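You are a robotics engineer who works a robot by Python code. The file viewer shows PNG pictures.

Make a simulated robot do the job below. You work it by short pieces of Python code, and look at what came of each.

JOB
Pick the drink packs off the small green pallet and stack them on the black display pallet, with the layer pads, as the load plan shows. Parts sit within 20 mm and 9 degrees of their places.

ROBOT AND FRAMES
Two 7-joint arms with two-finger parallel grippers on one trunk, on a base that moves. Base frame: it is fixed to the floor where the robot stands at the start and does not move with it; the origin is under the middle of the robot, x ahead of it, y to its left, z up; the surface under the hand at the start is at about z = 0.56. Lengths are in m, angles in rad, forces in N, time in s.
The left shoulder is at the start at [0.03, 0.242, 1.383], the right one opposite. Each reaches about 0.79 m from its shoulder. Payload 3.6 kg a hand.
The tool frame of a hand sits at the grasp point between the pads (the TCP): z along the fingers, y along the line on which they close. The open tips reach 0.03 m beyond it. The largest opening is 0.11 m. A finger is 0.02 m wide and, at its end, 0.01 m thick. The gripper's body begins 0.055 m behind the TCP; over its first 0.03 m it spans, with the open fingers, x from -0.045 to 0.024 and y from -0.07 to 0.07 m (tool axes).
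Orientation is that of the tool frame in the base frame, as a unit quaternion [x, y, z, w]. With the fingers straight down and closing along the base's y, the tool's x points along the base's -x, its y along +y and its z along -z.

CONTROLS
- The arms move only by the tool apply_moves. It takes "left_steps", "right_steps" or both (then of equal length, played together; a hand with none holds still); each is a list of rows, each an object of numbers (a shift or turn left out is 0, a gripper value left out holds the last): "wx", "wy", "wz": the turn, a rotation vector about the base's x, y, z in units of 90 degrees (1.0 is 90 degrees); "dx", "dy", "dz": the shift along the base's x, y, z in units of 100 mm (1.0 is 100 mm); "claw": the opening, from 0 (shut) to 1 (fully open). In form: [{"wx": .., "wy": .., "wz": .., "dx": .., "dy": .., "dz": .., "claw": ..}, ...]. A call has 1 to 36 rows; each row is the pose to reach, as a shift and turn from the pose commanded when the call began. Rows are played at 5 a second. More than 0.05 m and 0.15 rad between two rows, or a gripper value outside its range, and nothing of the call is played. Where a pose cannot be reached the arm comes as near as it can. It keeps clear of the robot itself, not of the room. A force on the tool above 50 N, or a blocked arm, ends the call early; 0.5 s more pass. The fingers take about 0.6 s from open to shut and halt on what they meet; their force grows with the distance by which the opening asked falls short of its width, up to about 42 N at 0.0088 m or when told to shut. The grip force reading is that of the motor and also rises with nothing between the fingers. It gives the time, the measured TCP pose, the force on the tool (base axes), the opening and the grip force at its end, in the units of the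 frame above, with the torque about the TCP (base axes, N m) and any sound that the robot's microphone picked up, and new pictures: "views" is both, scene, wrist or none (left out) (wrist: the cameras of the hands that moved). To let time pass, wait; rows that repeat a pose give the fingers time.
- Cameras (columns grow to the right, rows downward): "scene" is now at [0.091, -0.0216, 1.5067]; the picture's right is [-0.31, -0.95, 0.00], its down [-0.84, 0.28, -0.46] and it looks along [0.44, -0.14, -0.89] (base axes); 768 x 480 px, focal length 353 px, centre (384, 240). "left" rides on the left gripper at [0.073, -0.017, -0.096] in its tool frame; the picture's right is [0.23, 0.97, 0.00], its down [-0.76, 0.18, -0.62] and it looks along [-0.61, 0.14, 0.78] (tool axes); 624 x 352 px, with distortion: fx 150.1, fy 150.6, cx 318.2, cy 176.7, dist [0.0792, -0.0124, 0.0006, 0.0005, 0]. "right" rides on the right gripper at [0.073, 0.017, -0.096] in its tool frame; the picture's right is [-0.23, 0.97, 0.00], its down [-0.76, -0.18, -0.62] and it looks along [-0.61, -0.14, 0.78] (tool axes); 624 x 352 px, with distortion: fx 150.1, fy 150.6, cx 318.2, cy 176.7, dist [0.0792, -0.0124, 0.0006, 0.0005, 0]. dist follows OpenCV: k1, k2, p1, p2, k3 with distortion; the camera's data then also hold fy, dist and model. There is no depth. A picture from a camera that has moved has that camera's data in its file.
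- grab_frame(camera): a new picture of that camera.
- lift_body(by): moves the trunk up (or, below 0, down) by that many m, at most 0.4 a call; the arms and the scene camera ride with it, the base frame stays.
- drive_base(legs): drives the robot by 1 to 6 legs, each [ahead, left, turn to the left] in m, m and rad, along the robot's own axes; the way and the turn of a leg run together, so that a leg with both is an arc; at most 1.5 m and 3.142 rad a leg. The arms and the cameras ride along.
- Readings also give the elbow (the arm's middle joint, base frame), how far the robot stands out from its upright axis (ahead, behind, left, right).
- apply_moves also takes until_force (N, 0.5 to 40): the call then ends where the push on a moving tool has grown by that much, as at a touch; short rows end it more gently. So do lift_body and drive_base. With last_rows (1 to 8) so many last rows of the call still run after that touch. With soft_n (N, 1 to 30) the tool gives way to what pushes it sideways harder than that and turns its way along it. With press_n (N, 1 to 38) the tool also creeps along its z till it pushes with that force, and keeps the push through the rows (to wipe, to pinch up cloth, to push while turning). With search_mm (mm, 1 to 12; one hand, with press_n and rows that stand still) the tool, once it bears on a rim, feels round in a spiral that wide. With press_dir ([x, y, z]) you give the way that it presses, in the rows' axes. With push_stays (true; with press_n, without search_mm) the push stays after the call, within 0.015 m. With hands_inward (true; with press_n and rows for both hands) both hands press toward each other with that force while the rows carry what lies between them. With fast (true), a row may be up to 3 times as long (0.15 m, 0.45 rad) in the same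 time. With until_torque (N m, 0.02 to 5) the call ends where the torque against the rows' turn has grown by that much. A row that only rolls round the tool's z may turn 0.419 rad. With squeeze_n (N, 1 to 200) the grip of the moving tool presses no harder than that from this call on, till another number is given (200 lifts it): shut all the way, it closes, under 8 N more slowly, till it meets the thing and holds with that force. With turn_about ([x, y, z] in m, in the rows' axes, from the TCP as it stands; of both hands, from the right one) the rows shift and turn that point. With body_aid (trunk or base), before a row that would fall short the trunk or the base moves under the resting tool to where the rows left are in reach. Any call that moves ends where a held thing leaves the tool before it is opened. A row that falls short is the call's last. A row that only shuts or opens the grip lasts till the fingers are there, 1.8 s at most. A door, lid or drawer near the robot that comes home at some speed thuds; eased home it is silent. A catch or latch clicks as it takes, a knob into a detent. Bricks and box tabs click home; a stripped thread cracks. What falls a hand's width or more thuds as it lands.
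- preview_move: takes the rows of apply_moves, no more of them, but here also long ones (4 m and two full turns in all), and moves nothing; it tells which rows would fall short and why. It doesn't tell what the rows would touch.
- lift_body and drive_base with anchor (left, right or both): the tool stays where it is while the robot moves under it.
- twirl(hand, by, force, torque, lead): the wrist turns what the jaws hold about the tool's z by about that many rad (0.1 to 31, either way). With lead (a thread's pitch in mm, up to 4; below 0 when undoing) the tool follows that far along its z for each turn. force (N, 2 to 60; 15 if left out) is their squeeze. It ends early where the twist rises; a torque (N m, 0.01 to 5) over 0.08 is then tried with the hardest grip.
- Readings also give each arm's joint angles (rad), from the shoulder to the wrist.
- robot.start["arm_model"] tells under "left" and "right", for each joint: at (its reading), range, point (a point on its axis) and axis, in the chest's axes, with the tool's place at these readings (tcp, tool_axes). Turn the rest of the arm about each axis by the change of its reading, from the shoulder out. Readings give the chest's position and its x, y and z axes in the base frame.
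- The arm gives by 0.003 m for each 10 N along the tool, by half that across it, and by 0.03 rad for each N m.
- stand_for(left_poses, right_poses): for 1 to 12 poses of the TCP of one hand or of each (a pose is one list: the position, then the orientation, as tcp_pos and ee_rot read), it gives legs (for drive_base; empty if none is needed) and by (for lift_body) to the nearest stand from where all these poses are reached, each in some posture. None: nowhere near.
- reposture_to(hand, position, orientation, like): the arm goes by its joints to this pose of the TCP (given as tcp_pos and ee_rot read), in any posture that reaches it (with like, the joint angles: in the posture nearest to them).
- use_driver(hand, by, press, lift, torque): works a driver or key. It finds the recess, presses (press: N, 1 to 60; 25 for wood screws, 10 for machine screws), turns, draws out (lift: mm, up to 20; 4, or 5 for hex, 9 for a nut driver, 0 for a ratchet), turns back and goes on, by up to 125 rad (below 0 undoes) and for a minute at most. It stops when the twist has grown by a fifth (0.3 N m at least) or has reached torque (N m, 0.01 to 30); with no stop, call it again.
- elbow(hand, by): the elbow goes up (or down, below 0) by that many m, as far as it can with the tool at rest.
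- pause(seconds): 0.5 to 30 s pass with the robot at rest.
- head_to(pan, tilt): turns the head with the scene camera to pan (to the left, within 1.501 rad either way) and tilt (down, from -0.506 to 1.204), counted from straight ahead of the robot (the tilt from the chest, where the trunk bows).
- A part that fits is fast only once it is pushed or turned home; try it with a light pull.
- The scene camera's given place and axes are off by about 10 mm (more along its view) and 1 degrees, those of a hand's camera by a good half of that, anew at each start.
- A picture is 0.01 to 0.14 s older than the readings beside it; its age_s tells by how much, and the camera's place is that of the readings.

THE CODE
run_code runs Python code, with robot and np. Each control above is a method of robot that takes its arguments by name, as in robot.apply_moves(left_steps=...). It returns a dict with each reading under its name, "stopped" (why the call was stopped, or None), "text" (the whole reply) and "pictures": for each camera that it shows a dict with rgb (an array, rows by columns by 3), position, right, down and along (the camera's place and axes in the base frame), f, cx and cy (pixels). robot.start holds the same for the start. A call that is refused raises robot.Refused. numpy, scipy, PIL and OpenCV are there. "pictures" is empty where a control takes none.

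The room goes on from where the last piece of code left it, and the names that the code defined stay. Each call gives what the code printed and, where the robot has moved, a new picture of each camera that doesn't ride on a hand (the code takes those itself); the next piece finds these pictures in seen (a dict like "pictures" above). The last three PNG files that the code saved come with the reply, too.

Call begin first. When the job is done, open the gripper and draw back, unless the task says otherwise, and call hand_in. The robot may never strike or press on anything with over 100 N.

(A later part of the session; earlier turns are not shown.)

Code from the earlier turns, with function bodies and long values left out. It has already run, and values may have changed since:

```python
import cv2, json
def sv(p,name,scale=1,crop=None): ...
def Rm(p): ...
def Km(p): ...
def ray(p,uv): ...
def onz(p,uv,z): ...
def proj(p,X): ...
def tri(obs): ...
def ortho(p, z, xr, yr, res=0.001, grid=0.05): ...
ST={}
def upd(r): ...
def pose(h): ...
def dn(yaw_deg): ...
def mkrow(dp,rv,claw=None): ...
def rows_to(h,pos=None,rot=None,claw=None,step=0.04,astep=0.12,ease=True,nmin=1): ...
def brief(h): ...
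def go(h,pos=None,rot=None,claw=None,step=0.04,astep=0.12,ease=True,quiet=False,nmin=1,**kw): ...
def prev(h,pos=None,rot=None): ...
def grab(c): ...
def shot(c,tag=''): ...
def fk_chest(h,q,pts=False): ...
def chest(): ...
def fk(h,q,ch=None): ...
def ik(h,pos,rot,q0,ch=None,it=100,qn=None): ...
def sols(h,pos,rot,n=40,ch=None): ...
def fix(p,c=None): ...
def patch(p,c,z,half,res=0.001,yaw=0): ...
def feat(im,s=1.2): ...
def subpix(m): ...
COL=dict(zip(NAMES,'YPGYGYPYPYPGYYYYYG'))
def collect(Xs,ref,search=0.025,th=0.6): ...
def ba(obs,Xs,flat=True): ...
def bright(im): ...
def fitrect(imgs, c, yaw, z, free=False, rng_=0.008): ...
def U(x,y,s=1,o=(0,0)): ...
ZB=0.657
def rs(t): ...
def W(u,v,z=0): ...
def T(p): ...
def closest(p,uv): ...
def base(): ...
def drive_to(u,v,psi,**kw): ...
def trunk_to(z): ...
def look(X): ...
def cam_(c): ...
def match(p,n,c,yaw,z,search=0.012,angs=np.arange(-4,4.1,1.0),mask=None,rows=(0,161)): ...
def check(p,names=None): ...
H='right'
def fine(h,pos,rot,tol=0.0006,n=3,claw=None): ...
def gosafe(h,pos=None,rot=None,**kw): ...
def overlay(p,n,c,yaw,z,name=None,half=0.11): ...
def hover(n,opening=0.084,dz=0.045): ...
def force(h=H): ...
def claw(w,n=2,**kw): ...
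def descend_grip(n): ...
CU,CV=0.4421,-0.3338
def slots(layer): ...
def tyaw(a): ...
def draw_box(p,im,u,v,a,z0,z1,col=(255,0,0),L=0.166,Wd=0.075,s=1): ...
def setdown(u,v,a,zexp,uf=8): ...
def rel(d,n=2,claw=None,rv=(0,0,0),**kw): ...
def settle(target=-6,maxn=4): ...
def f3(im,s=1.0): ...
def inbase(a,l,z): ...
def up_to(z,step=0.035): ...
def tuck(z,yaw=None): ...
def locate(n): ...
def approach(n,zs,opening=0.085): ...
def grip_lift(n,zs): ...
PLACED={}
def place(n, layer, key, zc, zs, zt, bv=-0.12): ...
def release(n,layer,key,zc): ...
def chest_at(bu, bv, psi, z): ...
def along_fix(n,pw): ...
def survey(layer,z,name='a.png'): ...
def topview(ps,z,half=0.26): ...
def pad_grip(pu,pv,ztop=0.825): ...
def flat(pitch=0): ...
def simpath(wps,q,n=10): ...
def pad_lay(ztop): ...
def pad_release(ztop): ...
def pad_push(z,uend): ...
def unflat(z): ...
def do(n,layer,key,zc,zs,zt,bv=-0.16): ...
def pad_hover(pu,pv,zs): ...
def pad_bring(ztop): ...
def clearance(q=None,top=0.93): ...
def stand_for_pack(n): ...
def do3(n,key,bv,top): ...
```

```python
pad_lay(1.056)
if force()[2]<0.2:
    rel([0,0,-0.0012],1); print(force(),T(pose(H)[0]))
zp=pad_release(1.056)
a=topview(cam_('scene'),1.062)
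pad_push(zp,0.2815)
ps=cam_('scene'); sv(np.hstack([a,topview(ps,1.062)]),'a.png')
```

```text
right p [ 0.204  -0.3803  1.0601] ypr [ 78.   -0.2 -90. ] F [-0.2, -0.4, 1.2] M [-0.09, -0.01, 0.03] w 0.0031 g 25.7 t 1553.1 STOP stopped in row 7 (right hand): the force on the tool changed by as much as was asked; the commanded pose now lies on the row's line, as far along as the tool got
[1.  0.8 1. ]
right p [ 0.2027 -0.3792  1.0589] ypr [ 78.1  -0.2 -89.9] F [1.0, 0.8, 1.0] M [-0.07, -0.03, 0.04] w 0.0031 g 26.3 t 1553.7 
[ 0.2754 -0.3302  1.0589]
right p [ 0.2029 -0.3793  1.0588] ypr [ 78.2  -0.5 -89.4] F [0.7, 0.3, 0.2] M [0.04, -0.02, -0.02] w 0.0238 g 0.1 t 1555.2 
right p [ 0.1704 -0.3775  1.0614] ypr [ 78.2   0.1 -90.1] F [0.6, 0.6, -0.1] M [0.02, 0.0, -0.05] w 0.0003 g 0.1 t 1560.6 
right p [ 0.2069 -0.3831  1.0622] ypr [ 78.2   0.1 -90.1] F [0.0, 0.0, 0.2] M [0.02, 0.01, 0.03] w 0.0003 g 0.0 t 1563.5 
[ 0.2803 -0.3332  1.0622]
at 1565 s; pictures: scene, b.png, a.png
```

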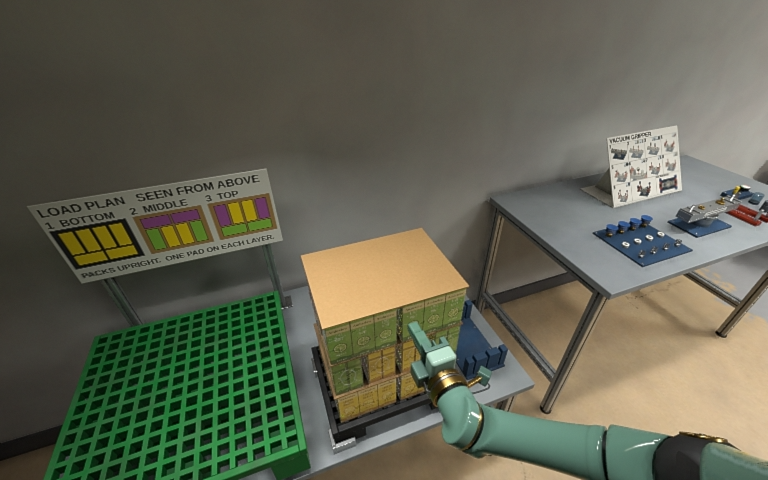

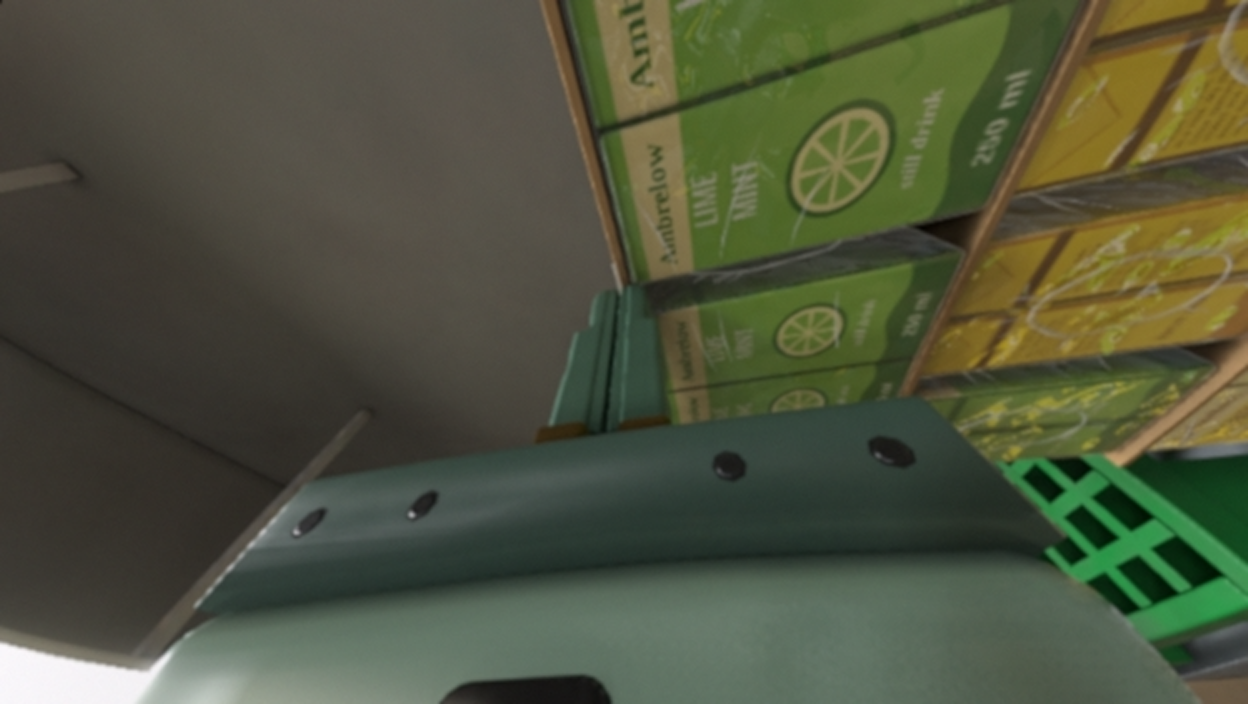

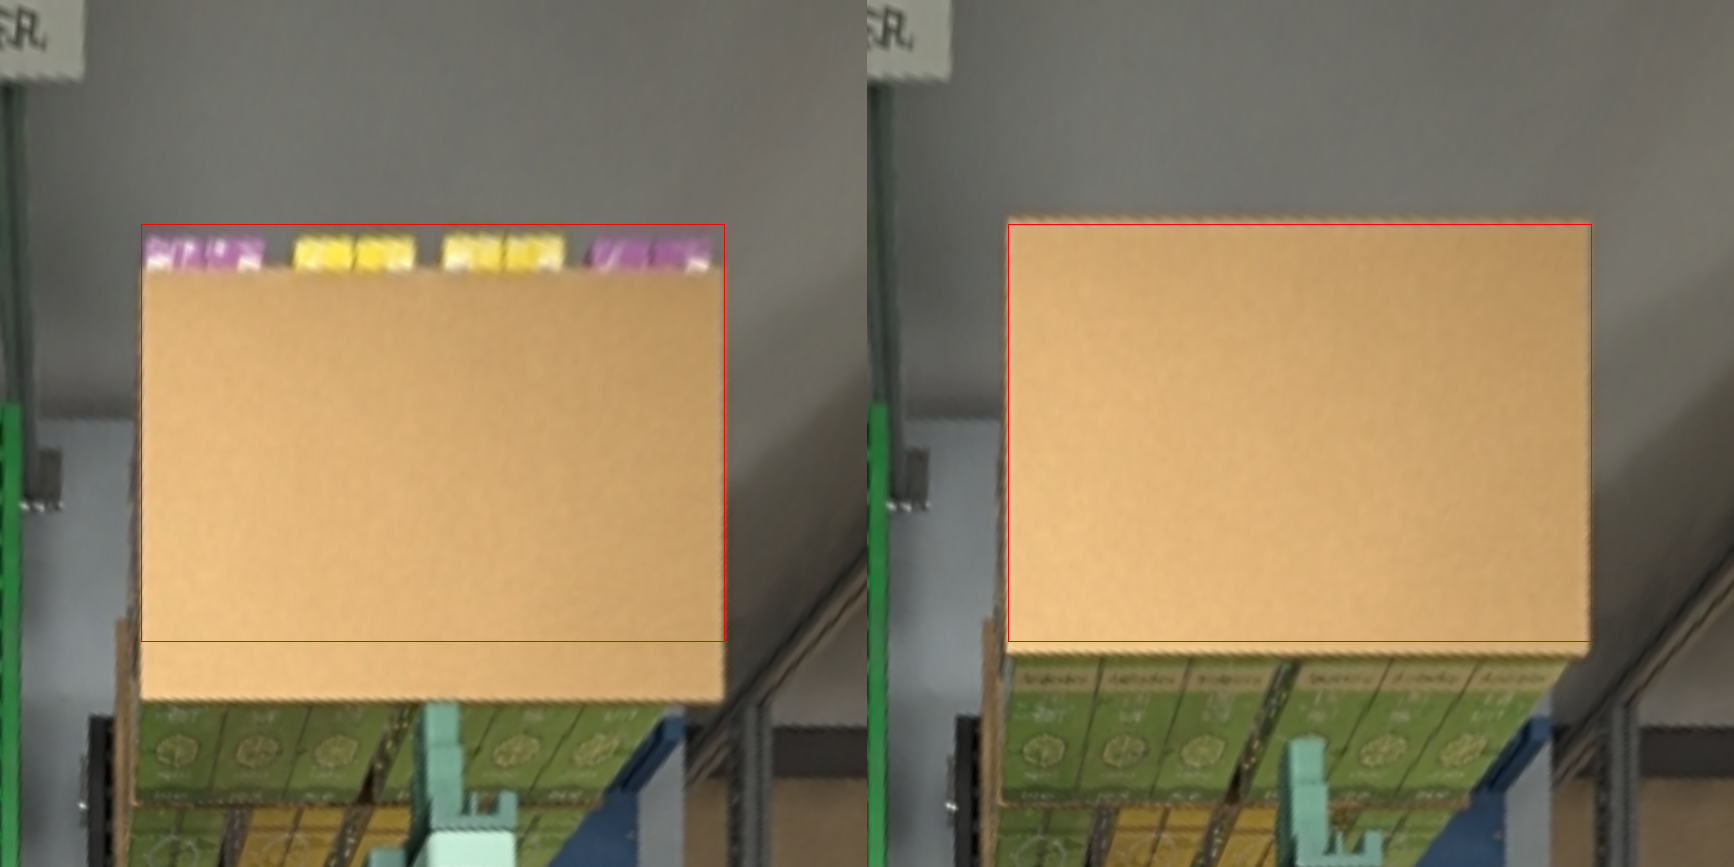

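```python
unflat(1.20)
gosafe(H,W(0.03,-0.55,1.28),tyaw(0),claw=1.0)
upd(robot.pause(seconds=3))
ps=look(W(CU,CV,0.87))
im=cv2.resize(ps['rgb'],None,fx=4,fy=4,interpolation=cv2.INTER_CUBIC)
draw_box(ps,im,CU,CV,0,ZB,ZB,L=0.3,Wd=0.4,s=4)
for z in(0.792,0.926,1.060): draw_box(ps,im,CU,CV,0,z,z,L=0.257,Wd=0.35,s=4,col=(0,0,255))
sv(im[400:1500,900:2100],'a.png'); brief('left'); brief('right'); print(PLACED,{k:COL[v] for k,v in PLACED.items()})
```

```text
[1.58, 0.915, -1.471, 1.901, 2.293, -2.051, 1.676] [-0.0638 -0.556   1.481 ]
right p [ 0.05   -0.3503  1.3204] ypr [-12.    0.1  -0. ] F [0.2, 0.3, 0.2] M [0.02, 0.04, 0.03] w 0.0845 g 0.0 t 1577.3 
right p [-0.082  -0.5434  1.2805] ypr [-11.6  -0.1   0.2] F [0.2, 0.0, 0.7] M [0.0, -0.02, -0.01] w 0.1097 g 0.1 t 1579.4 
left p [0.0037 0.3734 1.3558] ypr [-12.5  -0.2   0.1] F [1.5, -0.1, -0.3] M [0.01, -0.01, -0.01] w 0.11 g 0.1 t 1584.0 
right p [-0.0821 -0.5433  1.2802] ypr [-11.6  -0.1   0.2] F [0.3, -0.4, 0.4] M [-0.02, -0.01, 0.02] w 0.1097 g 0.0 t 1584.0 
{(1, 'cR'): 'N2', (1, 'cL'): 'N1', (1, 'l4'): 'F1', (1, 'l3'): 'F4', (1, 'l2'): 'F6', (1, 'l1'): 'M2', (2, 'cR'): 'F2', (2, 'cL'): 'M1', (2, 'l4'): 'F3', (2, 'l3'): 'N3', (2, 'l2'): 'N4', (2, 'l1'): 'F5', (3, 'cR'): 'M6', (3, 'l4'): 'M5', (3, 'l3'): 'X1', (3, 'cL'): 'X2', (3, 'l2'): 'M4', (3, 'l1'): 'M3'} {(1, 'cR'): 'Y', (1, 'cL'): 'Y', (1, 'l4'): 'Y', (1, 'l3'): 'Y', (1, 'l2'): 'Y', (1, 'l1'): 'Y', (2, 'cR'): 'P', (2, 'cL'): 'P', (2, 'l4'): 'G', (2, 'l3'): 'Y', (2, 'l2'): 'Y', (2, 'l1'): 'G', (3, 'cR'): 'G', (3, 'l4'): 'P', (3, 'l3'): 'Y', (3, 'cL'): 'G', (3, 'l2'): 'Y', (3, 'l1'): 'P'}
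at 1584 s; pictures: scene, a.png
```

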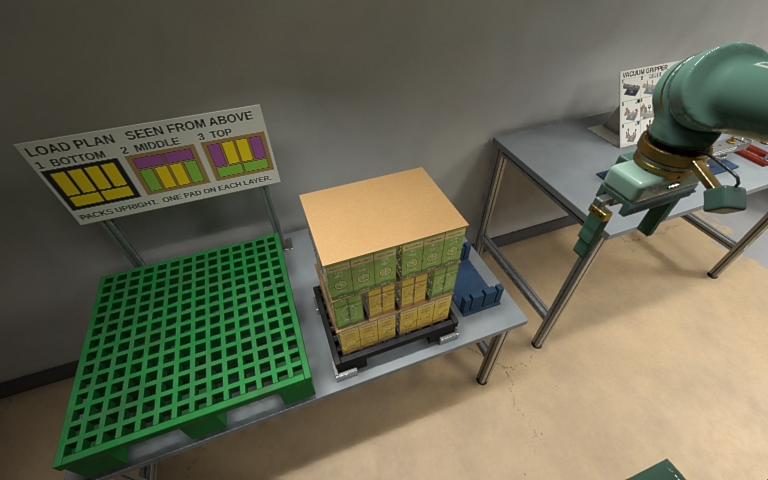

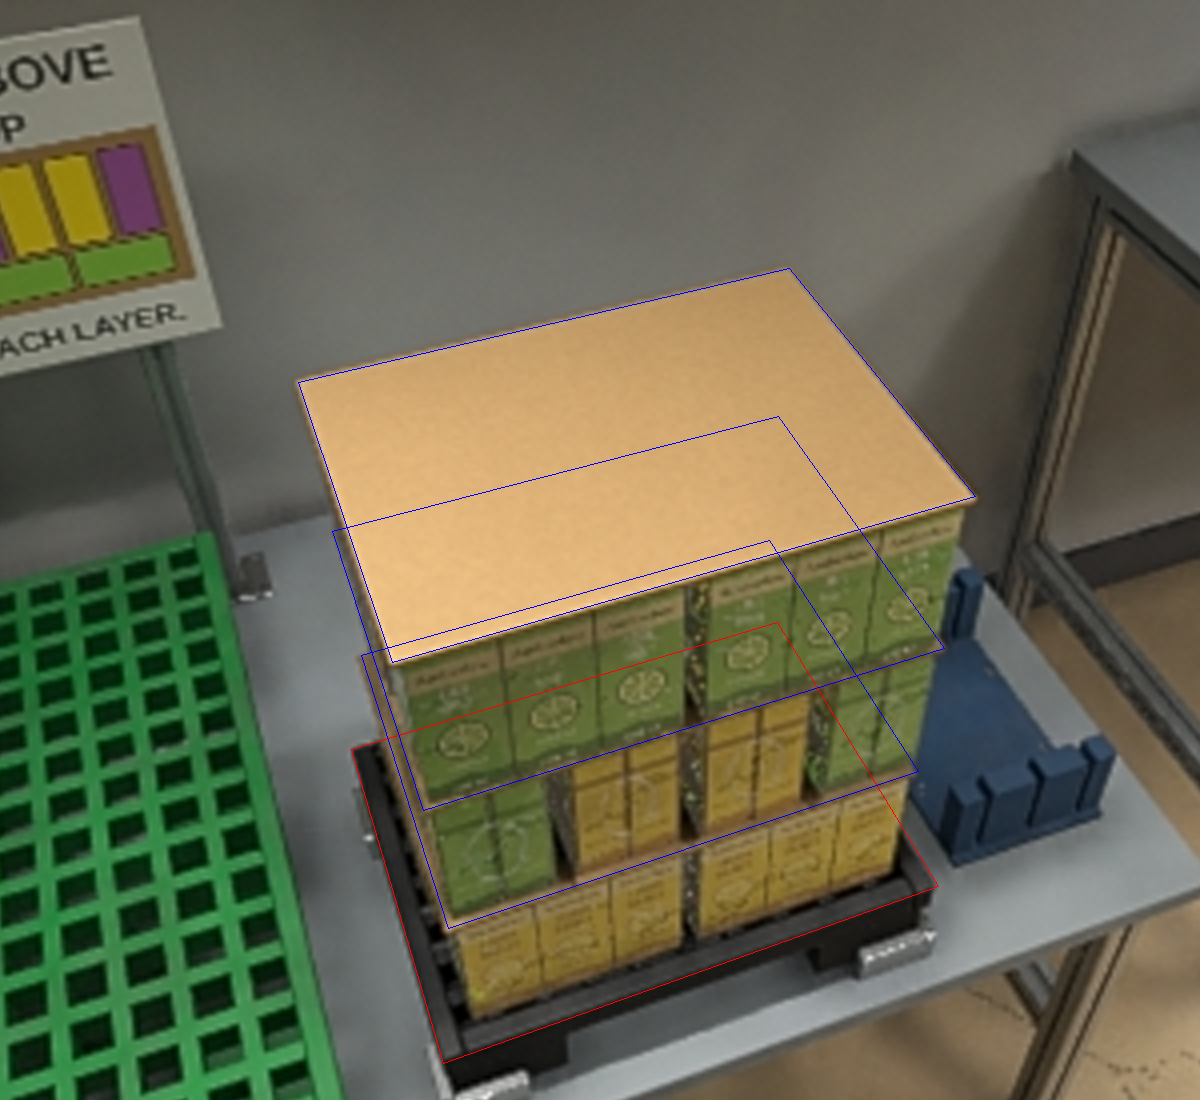

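Request:
hand_in()

```text
Handed in.
```

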